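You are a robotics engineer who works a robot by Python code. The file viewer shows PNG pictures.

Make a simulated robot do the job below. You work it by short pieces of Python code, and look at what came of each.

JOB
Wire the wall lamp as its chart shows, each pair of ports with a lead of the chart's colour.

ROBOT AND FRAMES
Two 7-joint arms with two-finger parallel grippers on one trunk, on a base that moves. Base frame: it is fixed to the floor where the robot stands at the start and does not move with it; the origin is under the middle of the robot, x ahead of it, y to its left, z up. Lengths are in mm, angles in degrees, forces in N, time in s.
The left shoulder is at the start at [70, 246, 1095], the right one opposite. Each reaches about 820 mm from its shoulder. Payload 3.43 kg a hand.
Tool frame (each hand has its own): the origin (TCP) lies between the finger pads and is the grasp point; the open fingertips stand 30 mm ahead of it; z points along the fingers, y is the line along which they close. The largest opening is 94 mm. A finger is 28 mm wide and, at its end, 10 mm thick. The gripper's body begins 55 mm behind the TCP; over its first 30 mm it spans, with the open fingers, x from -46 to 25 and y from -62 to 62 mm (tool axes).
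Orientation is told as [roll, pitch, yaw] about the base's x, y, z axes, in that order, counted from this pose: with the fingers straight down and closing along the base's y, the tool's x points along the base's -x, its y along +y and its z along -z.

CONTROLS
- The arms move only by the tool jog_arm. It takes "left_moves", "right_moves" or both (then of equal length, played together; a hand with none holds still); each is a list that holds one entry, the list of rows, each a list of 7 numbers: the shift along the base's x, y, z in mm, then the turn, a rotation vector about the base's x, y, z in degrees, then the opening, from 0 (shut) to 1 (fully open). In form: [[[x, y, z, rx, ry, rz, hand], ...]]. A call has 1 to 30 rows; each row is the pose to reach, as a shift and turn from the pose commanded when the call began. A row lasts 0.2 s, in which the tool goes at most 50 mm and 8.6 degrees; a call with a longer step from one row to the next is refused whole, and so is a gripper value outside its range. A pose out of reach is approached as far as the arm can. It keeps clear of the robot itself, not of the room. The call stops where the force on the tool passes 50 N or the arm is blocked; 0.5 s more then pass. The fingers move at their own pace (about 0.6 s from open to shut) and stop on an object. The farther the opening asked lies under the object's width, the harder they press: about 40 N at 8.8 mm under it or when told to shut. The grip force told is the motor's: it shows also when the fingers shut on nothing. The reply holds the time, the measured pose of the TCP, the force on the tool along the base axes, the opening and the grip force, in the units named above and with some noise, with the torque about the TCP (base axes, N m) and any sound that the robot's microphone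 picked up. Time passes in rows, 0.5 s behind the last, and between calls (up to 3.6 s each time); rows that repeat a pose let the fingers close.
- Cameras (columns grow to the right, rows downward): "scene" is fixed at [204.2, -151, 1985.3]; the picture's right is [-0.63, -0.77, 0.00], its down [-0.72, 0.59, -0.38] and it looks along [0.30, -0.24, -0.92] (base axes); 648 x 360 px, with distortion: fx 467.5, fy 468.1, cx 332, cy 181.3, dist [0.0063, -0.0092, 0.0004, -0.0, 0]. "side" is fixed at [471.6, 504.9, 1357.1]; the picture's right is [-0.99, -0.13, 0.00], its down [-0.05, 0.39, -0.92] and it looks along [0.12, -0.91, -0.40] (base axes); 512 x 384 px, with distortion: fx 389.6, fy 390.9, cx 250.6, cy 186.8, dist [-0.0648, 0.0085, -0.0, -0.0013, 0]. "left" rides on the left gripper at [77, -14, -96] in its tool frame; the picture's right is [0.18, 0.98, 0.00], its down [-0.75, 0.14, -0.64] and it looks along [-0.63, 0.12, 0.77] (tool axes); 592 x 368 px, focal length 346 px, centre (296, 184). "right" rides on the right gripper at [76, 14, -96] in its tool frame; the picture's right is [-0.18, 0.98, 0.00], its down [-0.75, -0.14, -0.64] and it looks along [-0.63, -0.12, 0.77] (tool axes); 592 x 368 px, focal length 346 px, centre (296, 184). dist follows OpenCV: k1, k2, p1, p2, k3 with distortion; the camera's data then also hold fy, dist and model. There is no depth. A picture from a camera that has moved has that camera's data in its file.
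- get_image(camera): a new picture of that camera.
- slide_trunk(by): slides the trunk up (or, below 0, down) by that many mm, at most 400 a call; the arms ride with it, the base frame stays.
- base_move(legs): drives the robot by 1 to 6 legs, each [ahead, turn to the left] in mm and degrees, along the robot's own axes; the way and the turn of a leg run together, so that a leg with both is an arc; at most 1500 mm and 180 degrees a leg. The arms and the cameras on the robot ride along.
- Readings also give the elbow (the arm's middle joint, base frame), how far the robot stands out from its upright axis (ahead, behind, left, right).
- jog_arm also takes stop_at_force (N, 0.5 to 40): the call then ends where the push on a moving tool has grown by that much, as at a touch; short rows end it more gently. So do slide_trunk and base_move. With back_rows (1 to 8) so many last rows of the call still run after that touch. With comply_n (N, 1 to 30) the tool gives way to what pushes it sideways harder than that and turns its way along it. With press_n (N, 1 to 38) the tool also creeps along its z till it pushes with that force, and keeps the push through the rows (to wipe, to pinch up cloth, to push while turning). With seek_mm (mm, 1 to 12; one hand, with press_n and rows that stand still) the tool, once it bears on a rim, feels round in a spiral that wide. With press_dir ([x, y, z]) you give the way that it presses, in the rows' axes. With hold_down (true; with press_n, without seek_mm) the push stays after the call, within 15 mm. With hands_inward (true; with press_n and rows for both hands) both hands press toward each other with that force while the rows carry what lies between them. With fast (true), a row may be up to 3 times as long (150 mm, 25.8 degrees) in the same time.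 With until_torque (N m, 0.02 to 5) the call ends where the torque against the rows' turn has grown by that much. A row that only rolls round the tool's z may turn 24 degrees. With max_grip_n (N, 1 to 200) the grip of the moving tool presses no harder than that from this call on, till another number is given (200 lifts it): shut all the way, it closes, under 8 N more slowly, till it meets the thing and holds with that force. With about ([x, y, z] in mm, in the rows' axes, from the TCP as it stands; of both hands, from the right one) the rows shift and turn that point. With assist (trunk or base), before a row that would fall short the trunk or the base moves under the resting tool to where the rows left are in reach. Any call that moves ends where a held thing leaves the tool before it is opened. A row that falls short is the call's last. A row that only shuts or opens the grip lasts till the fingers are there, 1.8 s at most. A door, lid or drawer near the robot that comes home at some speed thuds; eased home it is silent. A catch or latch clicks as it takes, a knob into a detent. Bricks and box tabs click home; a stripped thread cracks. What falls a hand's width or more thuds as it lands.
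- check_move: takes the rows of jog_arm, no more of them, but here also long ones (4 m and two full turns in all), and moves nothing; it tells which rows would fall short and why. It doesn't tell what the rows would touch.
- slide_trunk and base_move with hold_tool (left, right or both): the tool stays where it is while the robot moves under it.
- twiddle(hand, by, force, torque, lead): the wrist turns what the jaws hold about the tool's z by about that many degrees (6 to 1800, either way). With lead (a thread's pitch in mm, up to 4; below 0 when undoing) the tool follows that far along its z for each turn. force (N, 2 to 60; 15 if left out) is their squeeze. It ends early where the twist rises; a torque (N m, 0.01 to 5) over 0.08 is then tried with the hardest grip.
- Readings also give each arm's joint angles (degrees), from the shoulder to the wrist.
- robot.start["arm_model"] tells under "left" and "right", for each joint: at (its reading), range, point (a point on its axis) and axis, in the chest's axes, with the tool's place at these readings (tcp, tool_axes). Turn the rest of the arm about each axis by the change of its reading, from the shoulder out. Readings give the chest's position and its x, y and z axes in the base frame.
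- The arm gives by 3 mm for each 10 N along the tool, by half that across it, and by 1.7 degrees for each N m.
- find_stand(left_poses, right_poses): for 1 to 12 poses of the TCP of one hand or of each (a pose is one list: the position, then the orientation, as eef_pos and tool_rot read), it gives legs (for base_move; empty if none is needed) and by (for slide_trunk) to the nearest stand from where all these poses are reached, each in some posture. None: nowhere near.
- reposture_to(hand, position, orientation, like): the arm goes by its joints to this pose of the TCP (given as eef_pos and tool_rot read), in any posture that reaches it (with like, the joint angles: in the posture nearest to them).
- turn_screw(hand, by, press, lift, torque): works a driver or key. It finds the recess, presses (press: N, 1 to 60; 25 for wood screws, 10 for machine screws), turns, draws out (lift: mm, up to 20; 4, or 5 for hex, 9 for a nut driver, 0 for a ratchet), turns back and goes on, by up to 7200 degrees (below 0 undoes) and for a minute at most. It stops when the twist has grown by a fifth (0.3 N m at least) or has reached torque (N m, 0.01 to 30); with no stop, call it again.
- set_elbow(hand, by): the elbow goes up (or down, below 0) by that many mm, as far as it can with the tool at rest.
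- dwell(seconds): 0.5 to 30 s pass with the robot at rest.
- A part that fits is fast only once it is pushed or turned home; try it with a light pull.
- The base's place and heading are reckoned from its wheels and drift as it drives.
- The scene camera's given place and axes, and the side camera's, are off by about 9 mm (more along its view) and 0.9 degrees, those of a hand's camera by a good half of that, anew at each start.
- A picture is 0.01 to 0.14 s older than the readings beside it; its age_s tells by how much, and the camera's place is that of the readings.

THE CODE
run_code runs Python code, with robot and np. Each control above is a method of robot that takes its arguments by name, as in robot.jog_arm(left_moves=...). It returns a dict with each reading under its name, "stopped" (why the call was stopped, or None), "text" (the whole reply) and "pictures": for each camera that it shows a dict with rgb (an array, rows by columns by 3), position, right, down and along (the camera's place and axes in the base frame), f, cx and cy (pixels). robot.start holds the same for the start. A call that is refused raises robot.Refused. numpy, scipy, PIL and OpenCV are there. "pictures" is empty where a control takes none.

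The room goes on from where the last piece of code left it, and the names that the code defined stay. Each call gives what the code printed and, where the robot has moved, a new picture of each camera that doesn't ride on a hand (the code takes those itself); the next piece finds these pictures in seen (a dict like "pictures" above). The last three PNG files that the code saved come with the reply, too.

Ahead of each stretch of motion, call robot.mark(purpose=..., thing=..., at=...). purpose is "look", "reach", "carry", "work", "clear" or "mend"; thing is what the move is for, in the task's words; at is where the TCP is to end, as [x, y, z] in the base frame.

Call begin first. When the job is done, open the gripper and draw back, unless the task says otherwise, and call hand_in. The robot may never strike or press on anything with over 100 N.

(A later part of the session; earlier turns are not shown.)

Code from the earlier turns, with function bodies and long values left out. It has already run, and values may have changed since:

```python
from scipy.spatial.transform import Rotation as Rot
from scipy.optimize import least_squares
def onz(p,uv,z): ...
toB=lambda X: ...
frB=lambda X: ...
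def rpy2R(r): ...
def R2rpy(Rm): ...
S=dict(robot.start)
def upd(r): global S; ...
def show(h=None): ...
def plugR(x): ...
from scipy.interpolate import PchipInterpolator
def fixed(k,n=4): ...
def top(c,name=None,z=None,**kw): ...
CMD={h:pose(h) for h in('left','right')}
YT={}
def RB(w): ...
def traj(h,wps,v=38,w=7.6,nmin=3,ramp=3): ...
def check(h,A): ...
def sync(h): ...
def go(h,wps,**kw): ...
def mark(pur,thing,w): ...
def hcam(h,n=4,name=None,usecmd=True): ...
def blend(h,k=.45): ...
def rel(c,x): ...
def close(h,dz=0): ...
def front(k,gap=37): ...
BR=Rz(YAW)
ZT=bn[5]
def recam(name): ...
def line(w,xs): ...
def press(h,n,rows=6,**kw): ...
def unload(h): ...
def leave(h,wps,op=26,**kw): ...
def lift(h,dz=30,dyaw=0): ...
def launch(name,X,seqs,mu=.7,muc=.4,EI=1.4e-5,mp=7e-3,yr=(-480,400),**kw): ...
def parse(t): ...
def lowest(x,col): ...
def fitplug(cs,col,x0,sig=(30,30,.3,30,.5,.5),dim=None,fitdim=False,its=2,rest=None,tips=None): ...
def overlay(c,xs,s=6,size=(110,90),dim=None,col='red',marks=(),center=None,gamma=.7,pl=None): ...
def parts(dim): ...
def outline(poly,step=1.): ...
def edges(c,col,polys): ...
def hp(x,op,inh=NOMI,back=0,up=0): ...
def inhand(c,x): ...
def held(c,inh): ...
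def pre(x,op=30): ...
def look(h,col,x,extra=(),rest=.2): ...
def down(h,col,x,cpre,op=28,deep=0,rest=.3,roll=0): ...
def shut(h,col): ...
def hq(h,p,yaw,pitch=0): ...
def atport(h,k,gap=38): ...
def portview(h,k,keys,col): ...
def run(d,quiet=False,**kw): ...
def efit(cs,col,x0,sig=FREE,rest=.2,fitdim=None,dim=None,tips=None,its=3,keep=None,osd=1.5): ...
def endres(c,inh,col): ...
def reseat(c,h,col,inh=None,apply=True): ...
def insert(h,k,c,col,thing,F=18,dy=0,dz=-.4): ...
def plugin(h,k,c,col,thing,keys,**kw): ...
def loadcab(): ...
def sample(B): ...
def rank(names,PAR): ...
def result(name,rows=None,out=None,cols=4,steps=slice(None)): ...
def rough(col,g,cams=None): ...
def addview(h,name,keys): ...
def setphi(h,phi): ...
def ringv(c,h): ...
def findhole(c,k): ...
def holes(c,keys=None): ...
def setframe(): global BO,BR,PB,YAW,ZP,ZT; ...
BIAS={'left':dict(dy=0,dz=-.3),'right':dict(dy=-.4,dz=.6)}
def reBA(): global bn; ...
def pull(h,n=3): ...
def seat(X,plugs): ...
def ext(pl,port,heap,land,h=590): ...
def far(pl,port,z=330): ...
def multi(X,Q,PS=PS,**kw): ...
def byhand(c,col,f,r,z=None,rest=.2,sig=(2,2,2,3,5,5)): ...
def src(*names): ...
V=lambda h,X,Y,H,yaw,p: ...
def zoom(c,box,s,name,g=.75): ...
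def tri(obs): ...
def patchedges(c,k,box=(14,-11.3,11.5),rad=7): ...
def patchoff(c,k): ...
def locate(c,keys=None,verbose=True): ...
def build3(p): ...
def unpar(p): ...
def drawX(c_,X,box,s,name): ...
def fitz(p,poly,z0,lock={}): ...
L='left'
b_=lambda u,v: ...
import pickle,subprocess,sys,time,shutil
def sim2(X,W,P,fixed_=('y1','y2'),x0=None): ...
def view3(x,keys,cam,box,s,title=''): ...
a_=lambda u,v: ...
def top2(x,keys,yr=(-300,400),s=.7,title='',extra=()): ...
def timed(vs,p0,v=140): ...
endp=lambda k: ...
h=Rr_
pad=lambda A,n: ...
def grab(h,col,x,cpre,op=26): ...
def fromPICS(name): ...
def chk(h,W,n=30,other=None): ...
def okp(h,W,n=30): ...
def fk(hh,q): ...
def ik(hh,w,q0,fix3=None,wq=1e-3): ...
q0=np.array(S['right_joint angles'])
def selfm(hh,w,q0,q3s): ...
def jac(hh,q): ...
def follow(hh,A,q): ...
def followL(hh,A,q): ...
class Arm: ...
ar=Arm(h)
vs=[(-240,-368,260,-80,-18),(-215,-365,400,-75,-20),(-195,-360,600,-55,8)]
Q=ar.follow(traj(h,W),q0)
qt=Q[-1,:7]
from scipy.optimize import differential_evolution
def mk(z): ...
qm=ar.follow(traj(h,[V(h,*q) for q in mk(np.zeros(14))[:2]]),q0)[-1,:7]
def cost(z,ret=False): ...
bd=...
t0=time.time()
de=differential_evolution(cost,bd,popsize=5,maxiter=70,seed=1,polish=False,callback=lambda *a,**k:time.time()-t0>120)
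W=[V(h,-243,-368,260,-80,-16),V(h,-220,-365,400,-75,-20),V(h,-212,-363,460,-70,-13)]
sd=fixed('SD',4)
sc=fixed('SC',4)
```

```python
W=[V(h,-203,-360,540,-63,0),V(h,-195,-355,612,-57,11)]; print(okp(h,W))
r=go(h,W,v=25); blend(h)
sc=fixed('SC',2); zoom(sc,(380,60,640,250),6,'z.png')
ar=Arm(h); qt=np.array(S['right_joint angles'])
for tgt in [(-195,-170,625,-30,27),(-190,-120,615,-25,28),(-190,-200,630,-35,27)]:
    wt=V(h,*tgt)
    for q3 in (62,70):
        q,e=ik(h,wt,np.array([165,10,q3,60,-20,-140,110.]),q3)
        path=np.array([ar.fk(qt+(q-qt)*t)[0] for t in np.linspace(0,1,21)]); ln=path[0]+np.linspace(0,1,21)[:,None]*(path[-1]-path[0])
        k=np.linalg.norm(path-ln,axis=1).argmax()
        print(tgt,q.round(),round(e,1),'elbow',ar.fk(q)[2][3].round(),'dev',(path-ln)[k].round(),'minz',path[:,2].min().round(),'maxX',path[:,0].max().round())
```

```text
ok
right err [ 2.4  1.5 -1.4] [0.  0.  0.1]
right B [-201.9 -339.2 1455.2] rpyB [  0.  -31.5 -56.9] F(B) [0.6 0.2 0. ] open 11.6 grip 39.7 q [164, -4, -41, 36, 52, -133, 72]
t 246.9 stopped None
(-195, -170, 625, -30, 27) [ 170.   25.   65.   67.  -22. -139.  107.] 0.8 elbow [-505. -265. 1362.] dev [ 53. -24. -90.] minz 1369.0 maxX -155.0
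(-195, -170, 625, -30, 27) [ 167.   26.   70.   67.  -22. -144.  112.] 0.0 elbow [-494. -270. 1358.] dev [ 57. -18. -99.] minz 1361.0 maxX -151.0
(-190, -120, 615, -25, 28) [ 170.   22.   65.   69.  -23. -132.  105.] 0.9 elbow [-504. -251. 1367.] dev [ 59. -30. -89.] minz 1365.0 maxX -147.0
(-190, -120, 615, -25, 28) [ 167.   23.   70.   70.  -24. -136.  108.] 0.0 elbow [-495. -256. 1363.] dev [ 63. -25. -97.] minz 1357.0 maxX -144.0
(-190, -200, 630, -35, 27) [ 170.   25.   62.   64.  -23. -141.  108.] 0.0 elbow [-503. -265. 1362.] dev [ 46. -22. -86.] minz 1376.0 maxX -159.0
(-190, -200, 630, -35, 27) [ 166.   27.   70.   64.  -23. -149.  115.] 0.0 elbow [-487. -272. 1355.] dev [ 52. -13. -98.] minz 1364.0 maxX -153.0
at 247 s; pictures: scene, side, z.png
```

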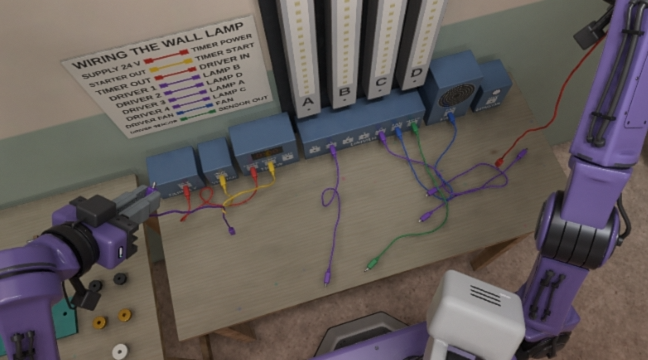

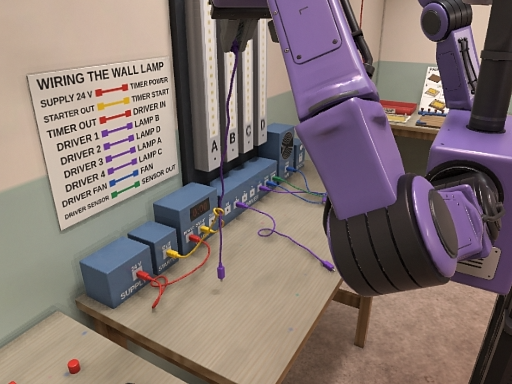

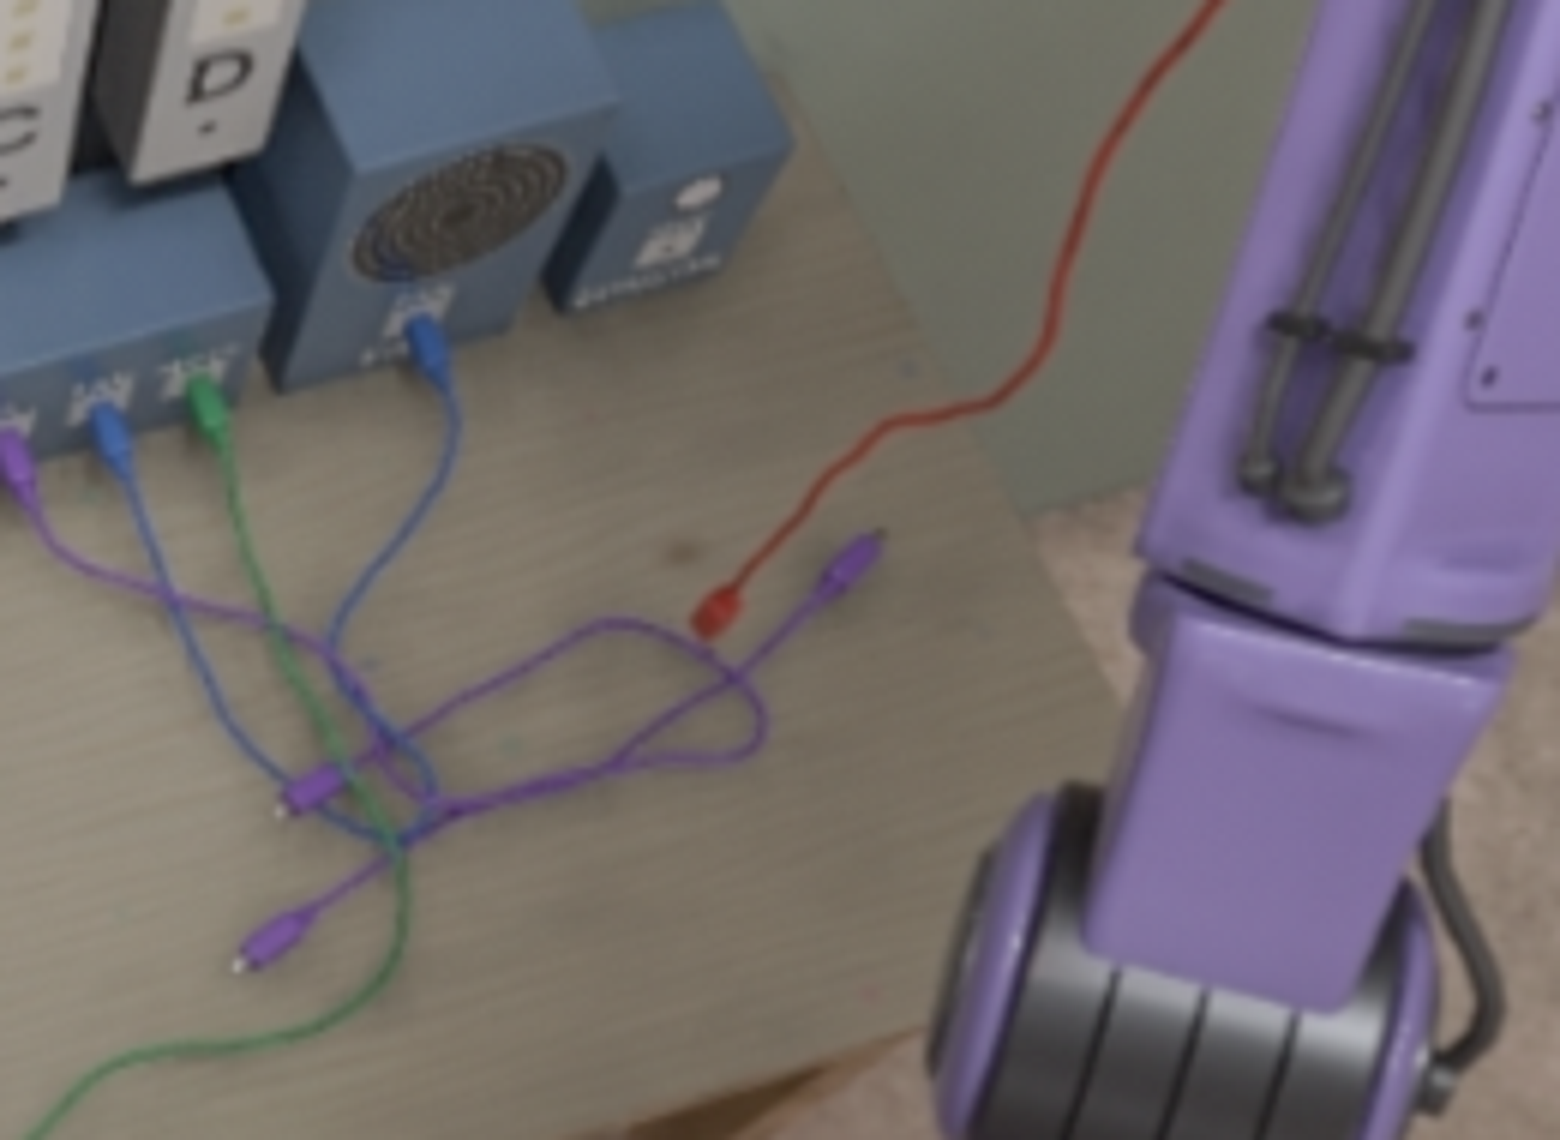

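```python
wt=V(h,-190,-165,648,-30,32); q,e=ik(h,wt,np.array([165,10,67,60,-20,-140,110.]),67)
path=np.array([ar.fk(qt+(q-qt)*t)[0] for t in np.linspace(0,1,11)]); print(q.round(),e,path.round()[::2])
print(R2rpy(rpy2R(S['right_tool_rot'])),S['right_tool_rot'])
if e<.5 and abs(q[5])<158:
    mark('carry','red lead',atport(h,'tout'))
    r=upd(robot.reposture_to(hand=h,position=[float(a) for a in frB(wt[:3])],orientation=[float(a) for a in R2rpy(RB(wt))],like=[float(a) for a in q]))
    CMD[h]=(frB(wt[:3]),RB(wt)); YT[h]=wt[3]; show(h); show(L); print(r['stopped'],r['text'][-300:]); blend(h)
```

```text
[ 169.   23.   67.   65.  -28. -137.  104.] 1.0657500877118837e-05 [[-202. -336. 1455.]
 [-175. -324. 1406.]
 [-156. -290. 1380.]
 [-151. -243. 1385.]
 [-166. -193. 1421.]
 [-212. -152. 1485.]]
[ -0.  -31.5 -79.9] [0.0, -31.5, -79.9]
Traceback (most recent call last):
  File "code140", line 6, in <module>
    r=upd(robot.reposture_to(hand=h,position=[float(a) for a in frB(wt[:3])],orientation=[float(a) for a in R2rpy(RB(wt))],like=[float(a) for a in q]))
          ~~~~~~~~~~~~~~~~~~^^^^^^^^^^^^^^^^^^^^^^^^^^^^^^^^^^^^^^^^^^^^^^^^^^^^^^^^^^^^^^^^^^^^^^^^^^^^^^^^^^^^^^^^^^^^^^^^^^^^^^^^^^^^^^^^^^^^^^^^^^
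Refused: it found no way there; nothing moved
at 248 s; pictures: scene, side
```

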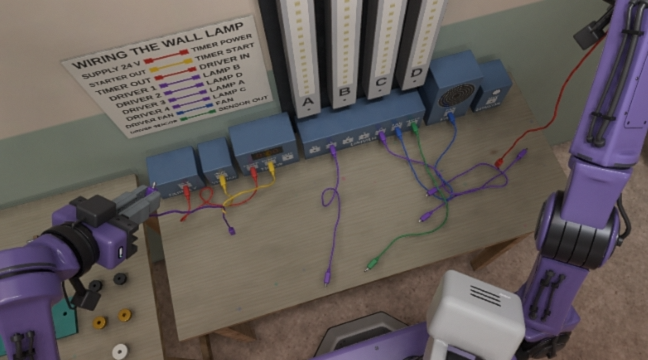

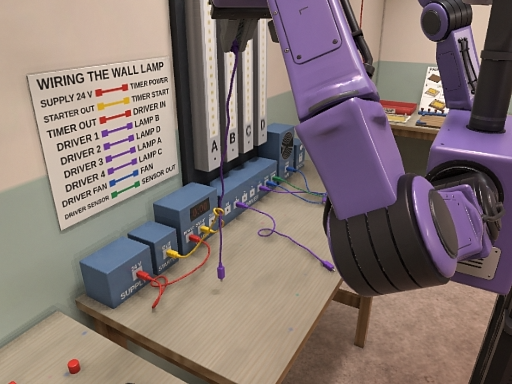

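```python
def ik2(ar,wt,q,q3):
    q=np.array(q,float); q[2]=q3; Rt=BR.T@RB(wt)
    def f(z):
        p,Rm,_,_=ar.fk(np.r_[z[:2],q3,z[2:]]); return np.r_[p-wt[:3],Rot.from_matrix(Rm@Rt.T).as_rotvec(degrees=True)*4]
    i=[0,1,3,4,5,6]; s=least_squares(f,np.clip(q[i],ar.lo[i]+1,ar.hi[i]-1),bounds=(ar.lo[i],ar.hi[i])); return np.r_[s.x[:2],q3,s.x[2:]],np.linalg.norm(s.fun)
res=[]; rng=np.random.default_rng(1); rest=[V(h,-175,-70,540,-20,28),V(h,-150,60,380,-5,12),V(h,-90,150,180,0,3)]
for i in range(260):
    tgt=(rng.uniform(-190,-110),rng.uniform(-300,-170),rng.uniform(580,640),rng.uniform(-60,-20),rng.uniform(10,32)); q3=rng.uniform(10,55); wt=V(h,*tgt)
    q,e=ik2(ar,wt,[165,10,q3,50,0,-140,100],q3)
    if e>.1 or q[0]>168 or abs(q[5])>156: continue
    F=[ar.fk(qt+(q-qt)*t) for t in np.linspace(0,1,11)]; path=np.array([f[0] for f in F]); dip=min(path[0,2],path[-1,2])-path[:,2].min()
    Wp=np.array([wt]+rest); Q=ar.follow(PchipInterpolator(np.arange(4),Wp)(np.linspace(0,3,16)),q)
    res.append((round(dip),round(path[:,2].min()),np.round(tgt).tolist(),q.round().tolist(),round(Q[:,8].max()),round(Q[:,10].max(),1),round(Q[-1,2])))
for a in sorted([r_ for r_ in res if r_[0]<42 and r_[5]<1.5],key=lambda a:a[4])[:12]: print(a)
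```

```text
(19, 1429, [-177.0, -186.0, 606.0, -59.0, 16.0], [167.0, 1.0, 27.0, 40.0, 16.0, -154.0, 124.0], -156, np.float64(1.2), 72)
(14, 1433, [-135.0, -277.0, 604.0, -60.0, 16.0], [156.0, 6.0, 29.0, 24.0, 2.0, -150.0, 109.0], -152, np.float64(0.9), 69)
(22, 1433, [-171.0, -262.0, 637.0, -46.0, 16.0], [163.0, 12.0, 42.0, 32.0, -3.0, -152.0, 103.0], -152, np.float64(0.6), 69)
(36, 1410, [-169.0, -174.0, 604.0, -52.0, 19.0], [167.0, 8.0, 42.0, 49.0, -1.0, -147.0, 120.0], -152, np.float64(0.1), 69)
(13, 1441, [-146.0, -251.0, 625.0, -55.0, 18.0], [159.0, 4.0, 29.0, 26.0, 2.0, -149.0, 105.0], -152, np.float64(0.8), 69)
(38, 1416, [-160.0, -264.0, 621.0, -48.0, 18.0], [165.0, 15.0, 43.0, 42.0, -10.0, -144.0, 104.0], -151, np.float64(0.3), 68)
(15, 1440, [-138.0, -264.0, 623.0, -51.0, 17.0], [157.0, 6.0, 34.0, 23.0, -2.0, -148.0, 101.0], -150, np.float64(0.5), 67)
(24, 1431, [-152.0, -261.0, 615.0, -45.0, 13.0], [162.0, 10.0, 34.0, 31.0, 4.0, -148.0, 99.0], -150, np.float64(0.7), 67)
(41, 1414, [-147.0, -219.0, 615.0, -57.0, 24.0], [162.0, 9.0, 44.0, 42.0, -12.0, -147.0, 118.0], -150, np.float64(0.6), 68)
(39, 1416, [-142.0, -272.0, 622.0, -55.0, 25.0], [164.0, 13.0, 39.0, 44.0, -20.0, -137.0, 104.0], -150, np.float64(0.3), 68)
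(25, 1421, [-152.0, -225.0, 602.0, -51.0, 13.0], [162.0, 8.0, 35.0, 36.0, 7.0, -151.0, 113.0], -150, np.float64(0.4), 68)
(15, 1440, [-155.0, -222.0, 634.0, -48.0, 18.0], [160.0, 5.0, 40.0, 26.0, 1.0, -153.0, 107.0], -150, np.float64(0.4), 67)
at 248 s; pictures: none, as the robot has not moved
```

```python
wt=V(h,-168,-200,615,-50,19); q,e=ik2(ar,wt,[165,10,42,50,0,-140,100],43)
path=np.array([ar.fk(qt+(q-qt)*t)[0] for t in np.linspace(0,1,11)]); print(q.round(),e,path.round()[::2])
r=upd(robot.reposture_to(hand=h,position=[float(a) for a in frB(wt[:3])],orientation=[float(a) for a in R2rpy(RB(wt))],like=[float(a) for a in q]))
CMD[h]=(frB(wt[:3]),RB(wt)); YT[h]=wt[3]; show(h); show(L); print(r['stopped']); blend(h)
```

```text
[ 167.   10.   43.   46.   -3. -148.  115.] 2.5342976150977264e-12 [[-202. -336. 1455.]
 [-183. -315. 1429.]
 [-170. -286. 1416.]
 [-164. -253. 1416.]
 [-167. -218. 1430.]
 [-181. -184. 1457.]]
Traceback (most recent call last):
  File "code142", line 3, in <module>
    r=upd(robot.reposture_to(hand=h,position=[float(a) for a in frB(wt[:3])],orientation=[float(a) for a in R2rpy(RB(wt))],like=[float(a) for a in q]))
          ~~~~~~~~~~~~~~~~~~^^^^^^^^^^^^^^^^^^^^^^^^^^^^^^^^^^^^^^^^^^^^^^^^^^^^^^^^^^^^^^^^^^^^^^^^^^^^^^^^^^^^^^^^^^^^^^^^^^^^^^^^^^^^^^^^^^^^^^^^^^
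Refused: it found no way there; nothing moved
at 248 s; pictures: scene, side
```

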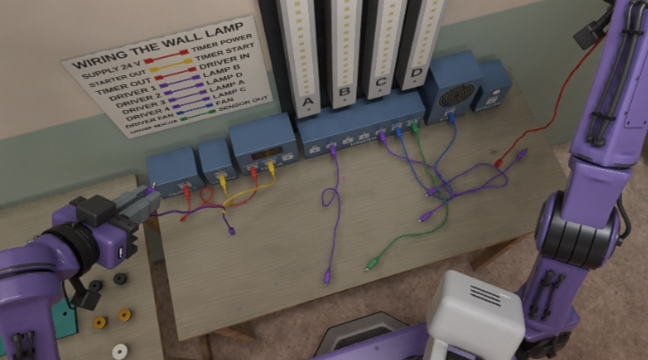

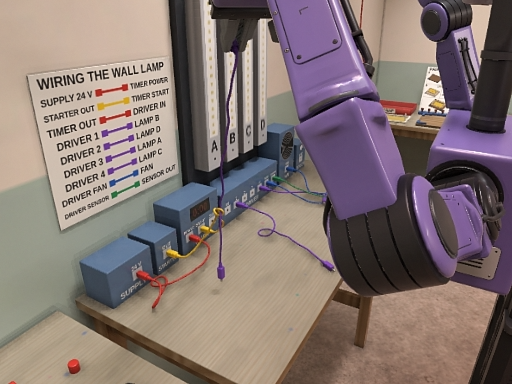

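```python
cands=[]
for tgt,q3 in [((-150,-225,625,-50,20),42),((-140,-250,620,-50,20),38),((-135,-265,620,-50,22),35),((-120,-250,615,-50,26),35),((-130,-280,615,-52,22),25),((-110,-280,610,-52,26),25),((-150,-310,615,-55,17),10)]:
    wt=V(h,*tgt); q,e=ik2(ar,wt,[160,10,q3,30,0,-140,100],q3)
    path=np.array([ar.fk(qt+(q-qt)*t)[0] for t in np.linspace(0,1,11)]); dip=min(path[0,2],path[-1,2])-path[:,2].min()
    Wp=np.array([wt]+rest); Q=ar.follow(PchipInterpolator(np.arange(4),Wp)(np.linspace(0,3,16)),q)
    print(tgt,q.round(),round(e,1),'dip',round(dip),'maxX',path[:,0].max().round(),'then elbow',Q[:,8].max().round(),Q[:,10].max().round(1)); cands.append((wt,q,e,dip,Q[:,8].max()))
for wt,q,e,dip,ey in cands:
    if e>.1 or dip>40 or ey>-125: continue
    try: r=upd(robot.reposture_to(hand=h,position=[float(a) for a in frB(wt[:3])],orientation=[float(a) for a in R2rpy(RB(wt))],like=[float(a) for a in q]))
    except robot.Refused as ex: print('refused',ex); continue
    CMD[h]=(frB(wt[:3]),RB(wt)); YT[h]=wt[3]; show(h); show(L); print(r['stopped']); blend(h); break
```

```text
(-150, -225, 625, -50, 20) [ 163.    9.   42.   37.   -8. -146.  108.] 0.0 dip 29 maxX -155.0 then elbow -149.0 0.3
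(-140, -250, 620, -50, 20) [ 163.   10.   38.   37.  -11. -140.  101.] 0.0 dip 30 maxX -149.0 then elbow -149.0 0.4
(-135, -265, 620, -50, 22) [ 164.   11.   35.   40.  -14. -134.   96.] 0.0 dip 32 maxX -147.0 then elbow -149.0 0.4
(-120, -250, 615, -50, 26) [ 165.   11.   35.   46.  -20. -127.   96.] 0.0 dip 38 maxX -134.0 then elbow -148.0 0.2
(-130, -280, 615, -52, 22) [ 165.    9.   25.   40.  -10. -129.   92.] 0.0 dip 26 maxX -143.0 then elbow -149.0 1.4
(-110, -280, 610, -52, 26) [ 165.    9.   25.   44.  -18. -121.   90.] 0.0 dip 27 maxX -124.0 then elbow -148.0 0.9
(-150, -310, 615, -55, 17) [ 164.    6.   10.   33.    6. -134.   89.] 0.0 dip 12 maxX -161.0 then elbow -158.0 22.0
refused it found no way there; nothing moved
refused it found no way there; nothing moved
refused it found no way there; nothing moved
refused it found no way there; nothing moved
refused it found no way there; nothing moved
refused it found no way there; nothing moved
right B [-161.8 -294.9 1456.8] rpyB [  0.1 -37.4 -55.1] F(B) [0.6 0.1 0. ] open 11.6 grip 39.4 q [164, 5, 4, 32, 11, -133, 87]
t 249.9 stopped None
left B [-243.5  406.2 1344.6] rpyB [ -0.3 -50.9 -42. ] F(B) [ 0.5 -0.2 -0.4] open 11.7 grip 39.8 q [153, 75, 86, 96, -17, -113, 34]
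t 249.9 stopped None
None
at 250 s; pictures: scene, side
```

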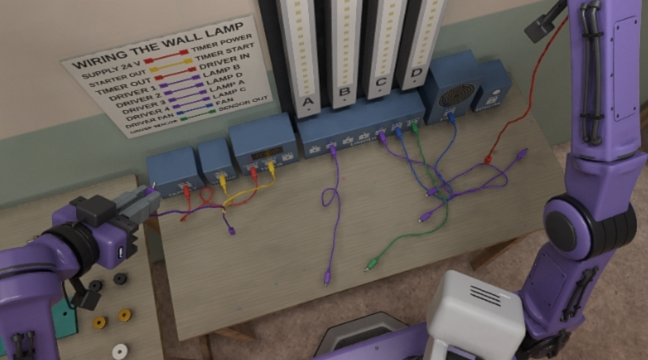

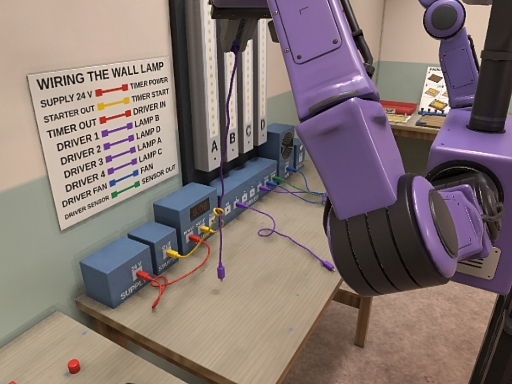

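```python
sc=fixed('SC',4); print([onz(sc,np.array([487.5,160.]),ZT+z).round() for z in(125,145,165)]); zoom(sc,(420,100,560,200),8,'z.png')
ar=Arm(h); qn=np.array(S['right_joint angles'])
for vs in [[(-160,-190,590,-48,20),(-170,-75,520,-30,26),(-185,15,440,-15,22),(-190,120,325,-5,12),(-145,172,200,0,4),(-80,168,105,0,0)],
           [(-150,-200,585,-45,18),(-165,-75,520,-25,22),(-185,15,440,-10,20),(-190,120,325,-5,12),(-145,172,200,0,4),(-80,168,105,0,0)]]:
    W=[V(h,*q) for q in vs]+[atport(h,'tout')]; A=traj(h,W,v=29); Q=ar.follow(A,qn); print(len(A),okp(h,W)); print(Q[::4].round())
```

```text
[array([-188., -294.,  944.]), array([-195., -284.,  964.]), array([-202., -275.,  984.])]
32 ok
[[ 166.    4.    5.   35.   10. -131.   87. -465. -184. 1368.    0.]
 [ 170.   12.   39.   55.   -8. -136.  110. -492. -207. 1374.    1.]
 [ 170.   20.   58.   81.  -23. -125.  116. -498. -241. 1368.    0.]
 [ 165.   22.   68.   95.  -30. -111.  115. -480. -248. 1361.    0.]
 [ 156.   15.   72.   98.  -34. -100.  114. -439. -214. 1353.    0.]
 [ 144.    6.   73.   96.  -39.  -90.  112. -388. -168. 1326.    0.]
 [ 130.   -0.   68.   87.  -48.  -82.  105. -335. -137. 1271.    0.]
 [ 115.   -5.   62.   73.  -56.  -76.   95. -298. -117. 1201.    0.]]
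32 ok
[[ 166.    4.    5.   36.   10. -131.   87. -465. -185. 1368.    0.]
 [ 170.   13.   38.   56.   -8. -132.  104. -492. -212. 1373.    1.]
 [ 170.   21.   57.   79.  -22. -120.  108. -499. -245. 1367.    0.]
 [ 166.   23.   66.   96.  -28. -105.  105. -486. -256. 1361.    0.]
 [ 159.   14.   69.   98.  -32.  -95.  108. -452. -211. 1360.    0.]
 [ 149.    4.   69.   96.  -37.  -85.  108. -404. -161. 1337.    0.]
 [ 134.   -2.   64.   87.  -45.  -78.  102. -347. -128. 1284.    0.]
 [ 118.   -7.   57.   73.  -51.  -72.   93. -306. -108. 1214.    0.]]
at 253 s; pictures: scene, side, z.png
```

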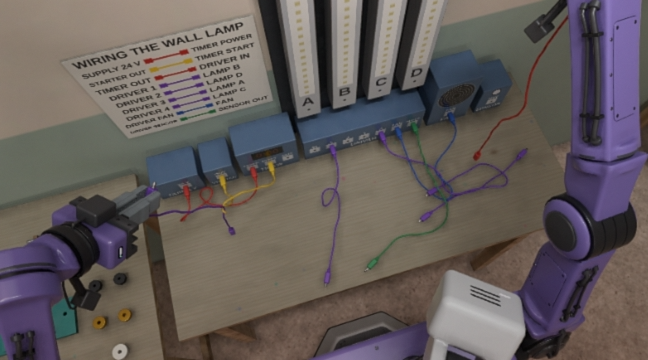

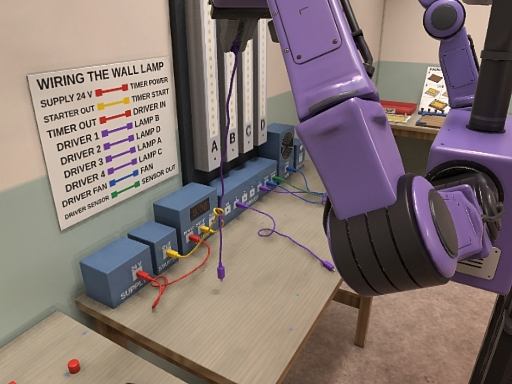

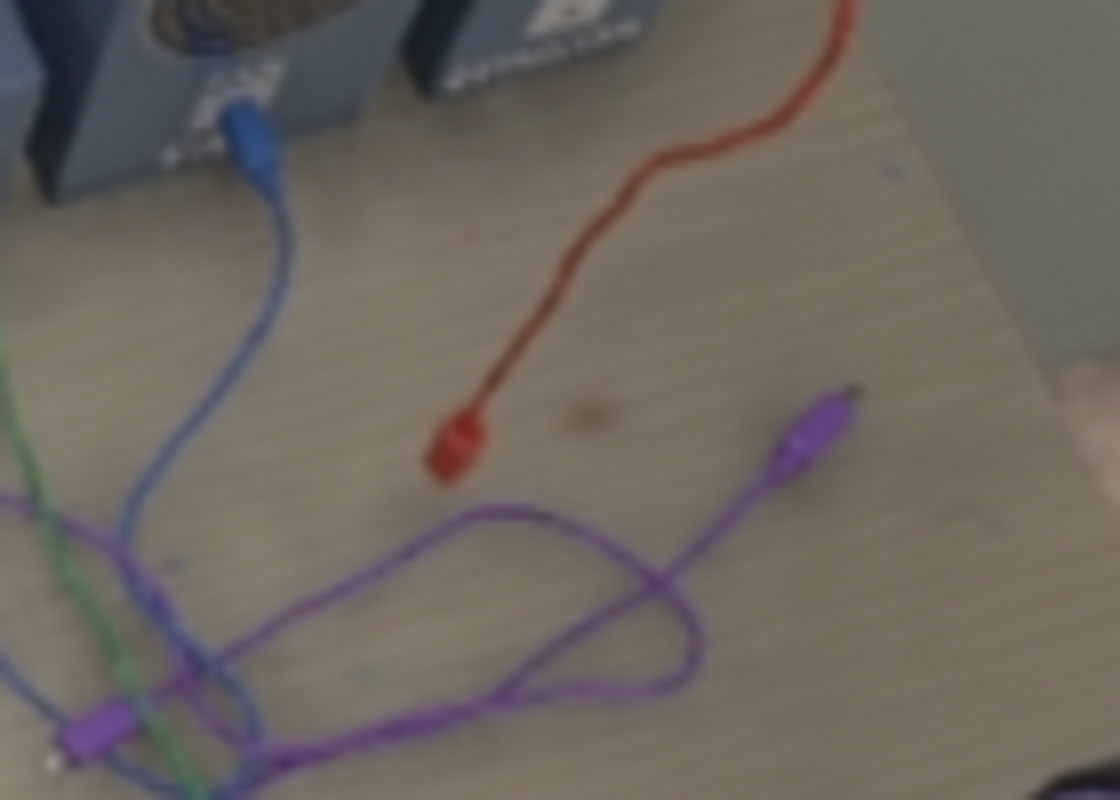

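```python
vs=[(-155,-200,590,-48,20),(-163,-98,525,-30,26),(-178,-15,440,-15,22),(-185,100,325,-5,12),(-145,168,200,0,4),(-80,168,105,0,0)]
W=[V(h,*q) for q in vs]+[atport(h,'tout')]; res_=okp(h,W); print(res_)
if res_=='ok':
    mark('carry','red lead',W[-1]); r=go(h,W,v=29); blend(h)
    c=hcam(h); reseat(c,h,'red'); c,d=portview(h,'tout',None,'red')
    sc=fixed('SC',4); top(sc,'top.png')
```

```text
ok
right err [ 0.2 -0.3  0.1] [ 0.1 -0.1  0.3]
right B [-201.3   46.9 1227.5] rpyB [  0.1 -38.   -9. ] F(B) [-0.2  0.4 -0.5] open 11.6 grip 40.1 q [146, 23, 82, 101, -38, -112, 121]
t 257.1 stopped None
right err [0.9 2.2 2.1] [-0.   0.   0.2]
right B [-48.9 167.9 894.1] rpyB [  0.  -20.5   0.2] F(B) [-0.4  0.1  0.4] open 11.6 grip 39.7 q [100, -4, 71, 64, -68, -82, 94]
t 260.8 stopped None
end residuals [-0.09 -1.4 ] (9, 4) -> [-1.26 30.87 22.55]
tcp by ['din', 'd2'] 16 edges [-48.94 168.49 894.65] shift [0.01 0.4  0.36] res [ 0.1 -0.   0.2 -0.  -0.2 -0.1 -0.1  0.1  0.2 -0.1  0.1  0.  -0.1  0.   0.1  0.1 -0.1  0.1  0.1 -0. ]
plug [-36.94 168.52 866.18   0.2   -2.02  -0.03] tip-hole [-13.95   2.81   2.08]
at 261 s; pictures: scene, side, right.png, t.png, top.png
```

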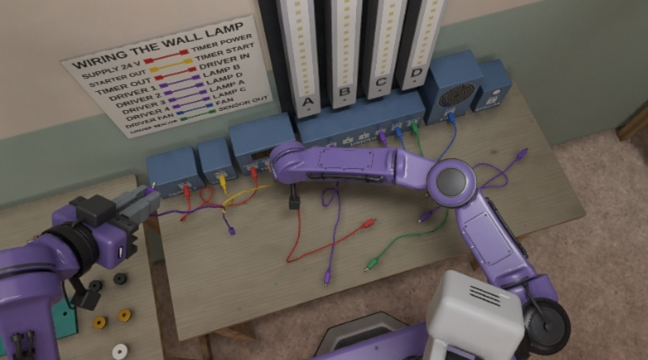

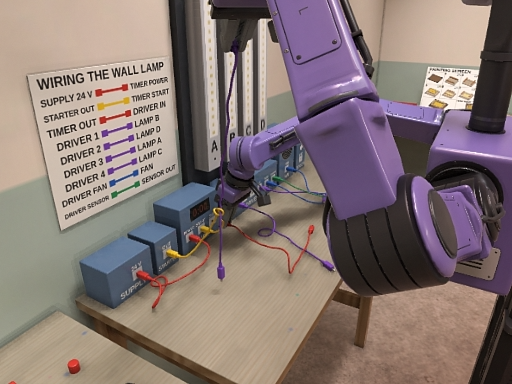

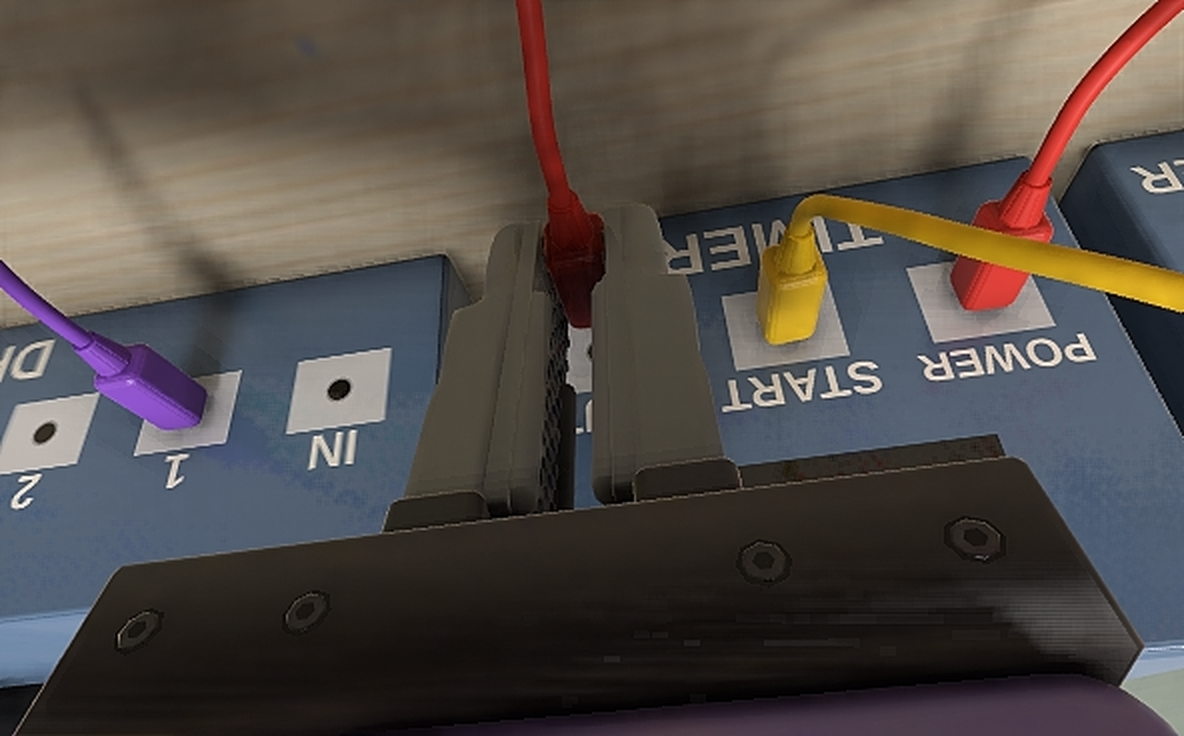

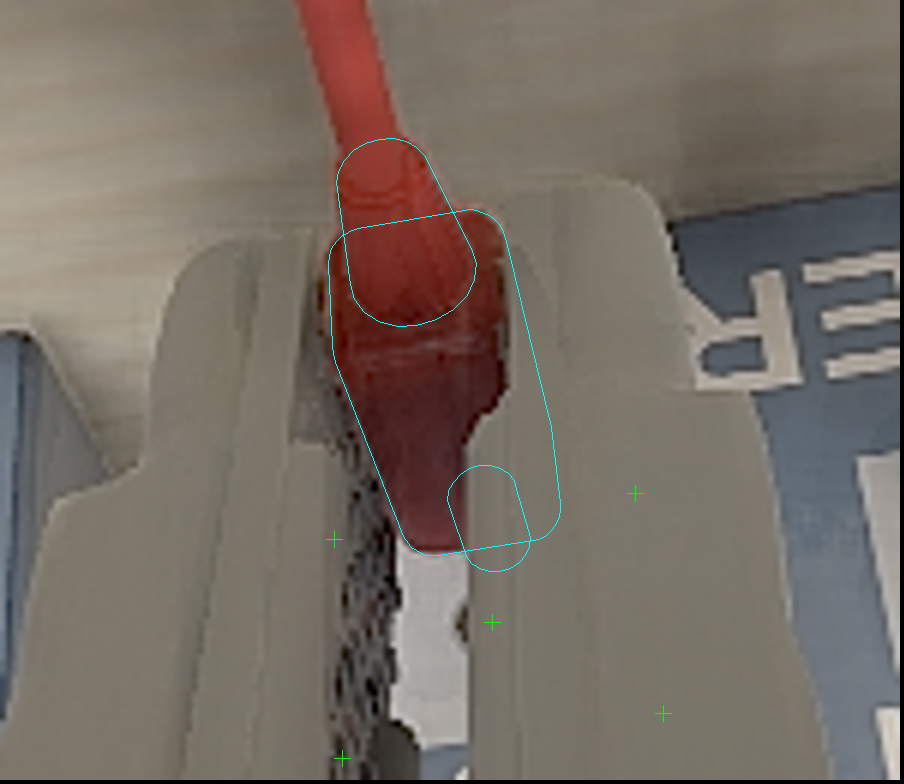

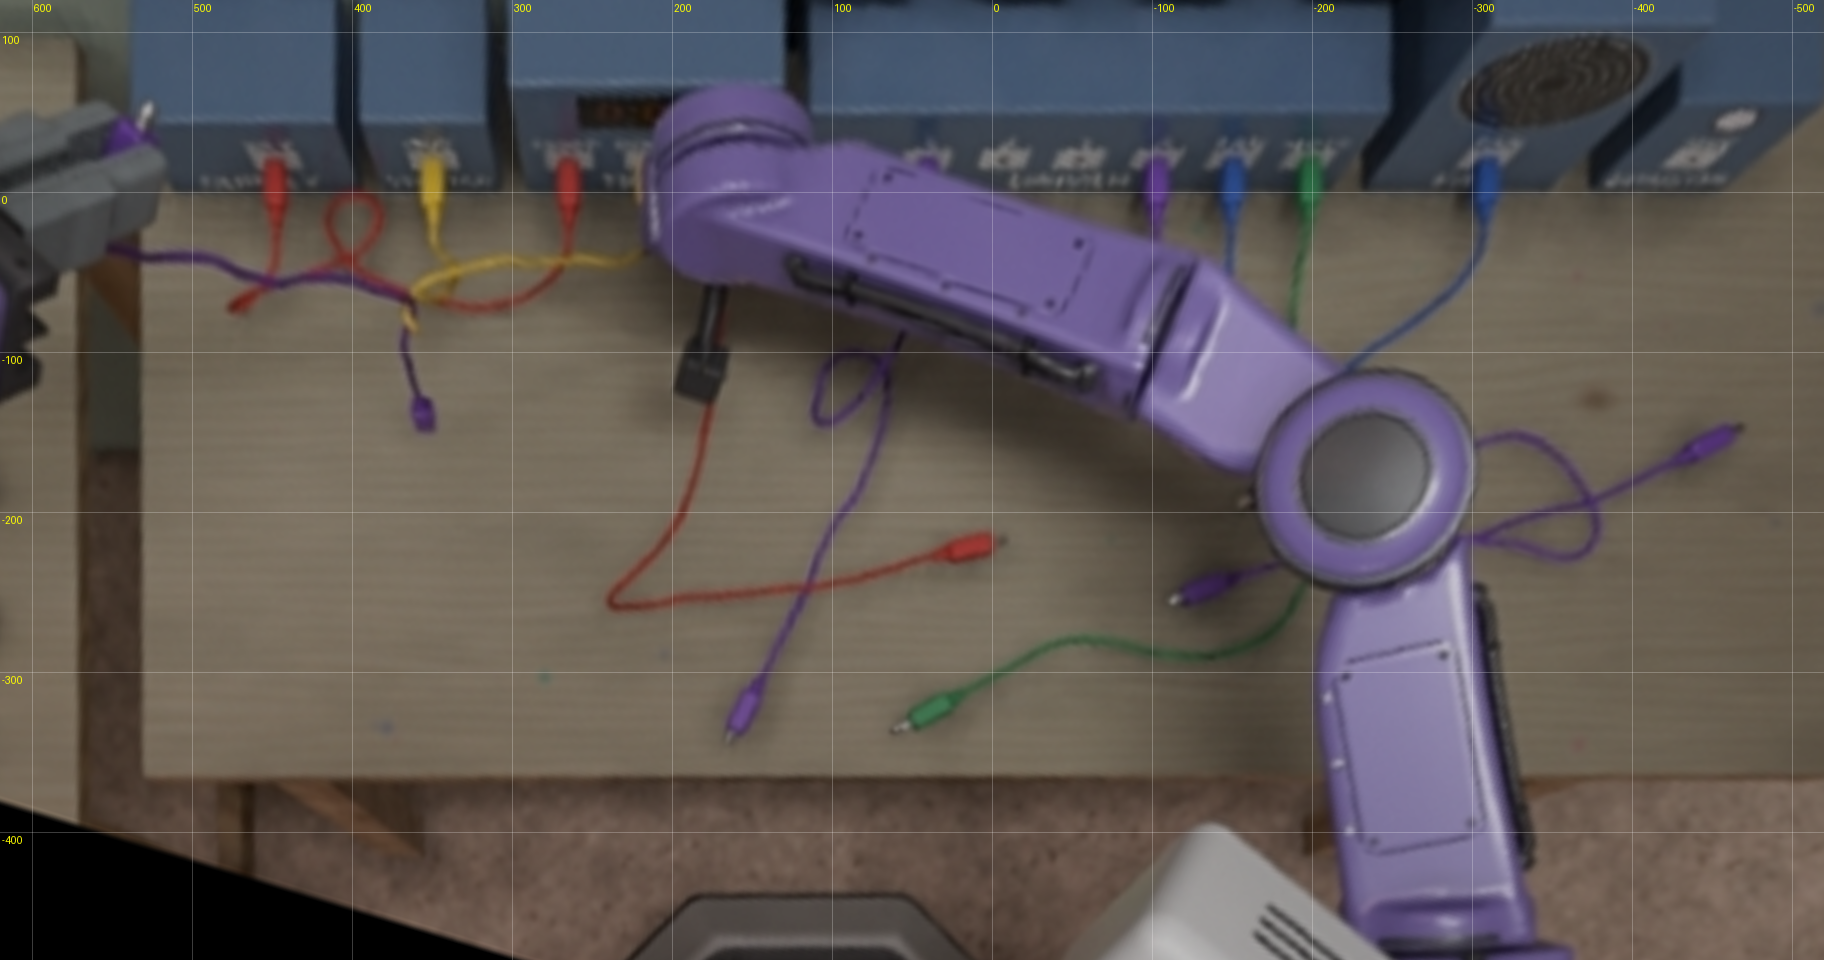

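```python
setphi(h,21.3); c,d=portview(h,'tout',None,'red')
c2=plugin(h,'tout',c,'red','red lead',None,**BIAS[h])
```

```text
[-1.26 31.18 21.3 ]
tcp by ['din', 'd2'] 16 edges [-48.94 168.49 894.65] shift [0.01 0.4  0.37] res [ 0.1 -0.   0.2 -0.  -0.2 -0.1 -0.1  0.1  0.2 -0.1  0.1  0.  -0.1  0.   0.1  0.1 -0.1  0.1  0.1 -0. ]
plug [-36.83 168.52 865.89   0.2   -0.77  -0.03] tip-hole [-13.83   2.81   2.29]
right err [-8.   0.9  1.3] [0.1 0.4 0.2]
right B [-25.1 164.8 891.8] rpyB [  0.1 -20.9   0.1] F(B) [-6.5 -0.4  2.1] open 11.6 grip 40.1 q [97, -7, 72, 56, -69, -82, 88]
t 264.5 stopped stopped in row 14 (right hand): the force on the tool changed by as much as was asked; the commanded pose now lies on the row's line, as far along as the tool got
['heard: snap', "stopped in row 14 (right hand): the force on the tool changed by as much as was asked; the commanded pose now lies on the row's line, as far along as the tool got"]
expected seat [-27.1 165.6 892.2]
tcp by ['din'] 12 edges [-25.77 166.04 892.19] shift [-0.81  0.46  0.39] res [ 0.3  0.  -0.  -0.   0.1  0.1  0.1 -0.1 -0.  -0.   0.   0.1 -0.1  0.2]
pull force [1.6 1.4 2.6] X [-25.4 164.9 891.5]
tcp by ['din'] 12 edges [-26.09 166.18 891.81] shift [-0.64  0.76  0.49] res [ 0.3  0.1 -0.1 -0.   0.3  0.1  0.1 -0.  -0.  -0.1 -0.   0.1 -0.1  0.2]
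at 266 s; pictures: scene, side, t.png, right.png
```

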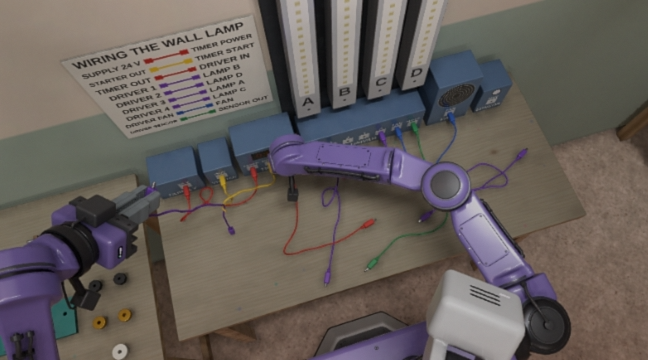

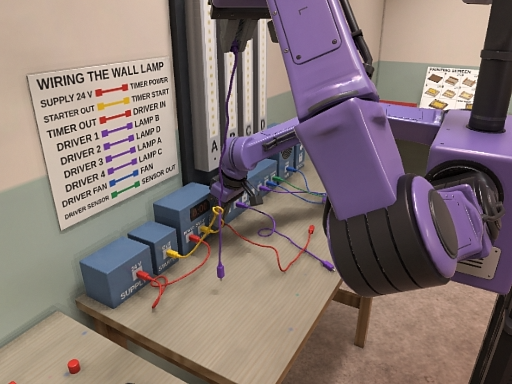

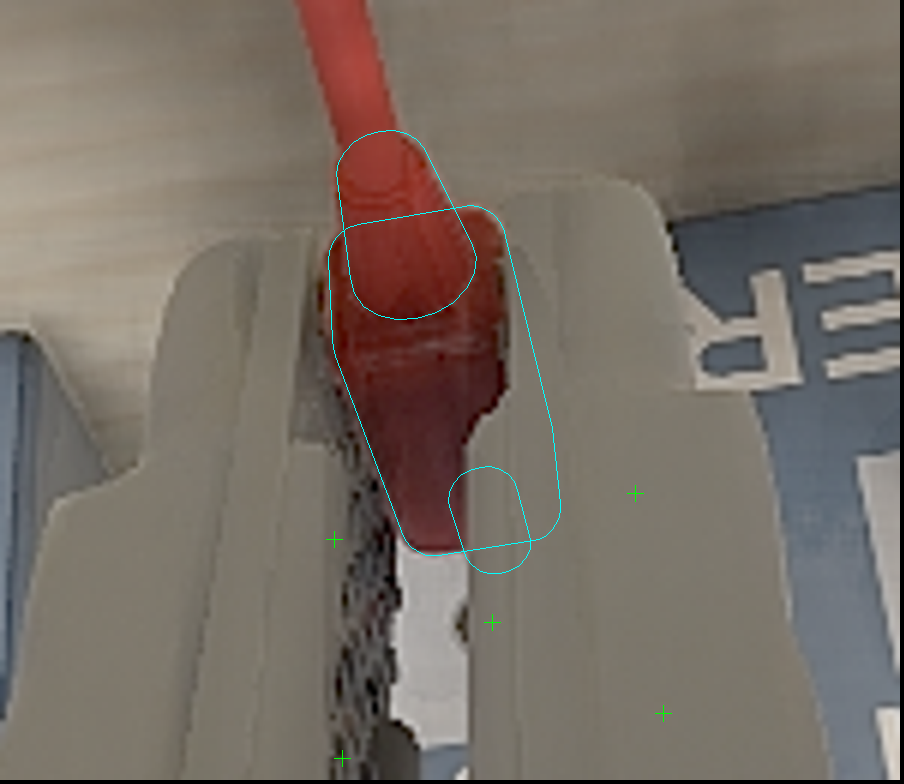

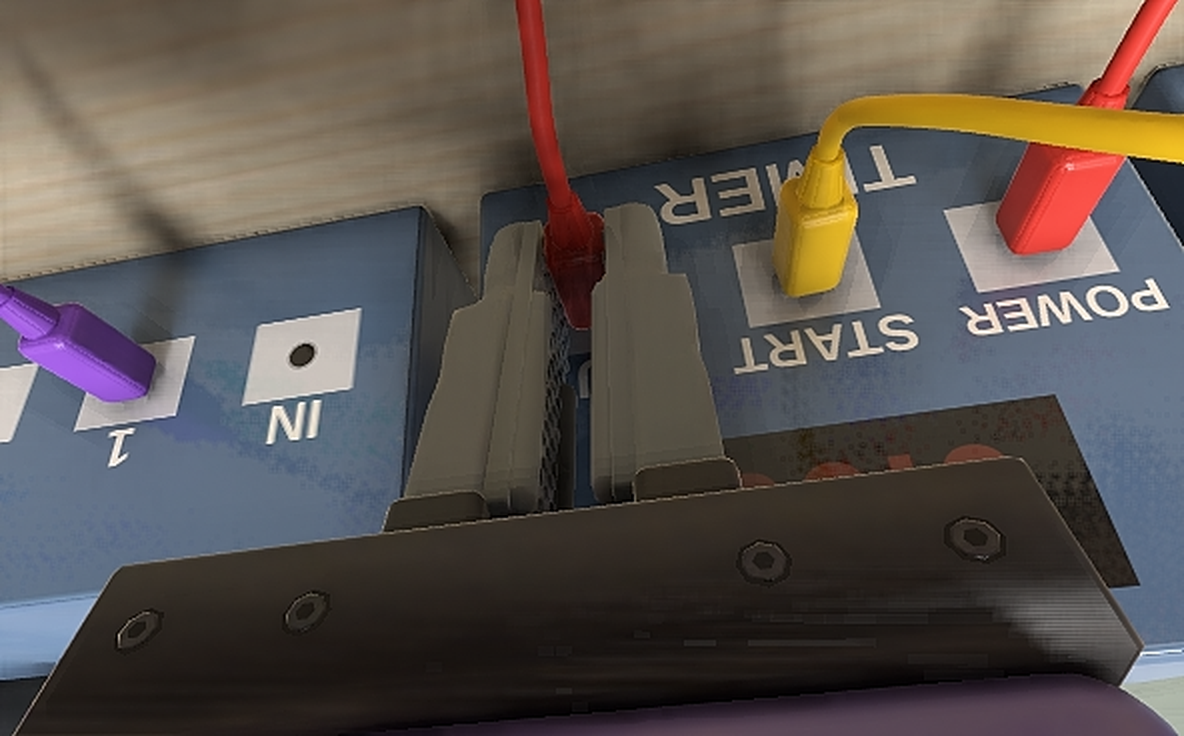

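```python
pull(h,3.0); pull.__defaults__=(4.2,)
sc=fixed('SC',6); x=rough('red',(-222,15,-80),[sc]); w=pre(x)
unload(h); A=leave(h,[[-150,100,965,-35,20,0,30],w]); check(h,A)
mark('reach','red lead',w); r=run({h:A}); blend(h)
cpre,x=look(h,'red',x)
```

```text
pull force [2.2 3.4 2.9] X [-25.4 164.8 891.5]
rough [-223.29   14.73  824.75  -75.43   -0.      0.  ] 0.14
15 every row is in reach
right err [-0.1 -0.4 -2.4] [0.3 0.1 0.4]
right B [-229.1   36.1  904.7] rpyB [  0.  -19.7 -75. ] F(B) [0.3 0.1 0.9] open 30.6 grip 0.0 q [140, -4, 45, 108, -30, -73, 170]
t 271.4 stopped None
plug [-224.68   12.65  825.12  -76.44   -1.91    1.51] rms 0.22 sd [0.06 0.29 0.33 0.32 1.54 1.56] n [120, 23]
at 271 s; pictures: scene, side, right.png, t.png
```

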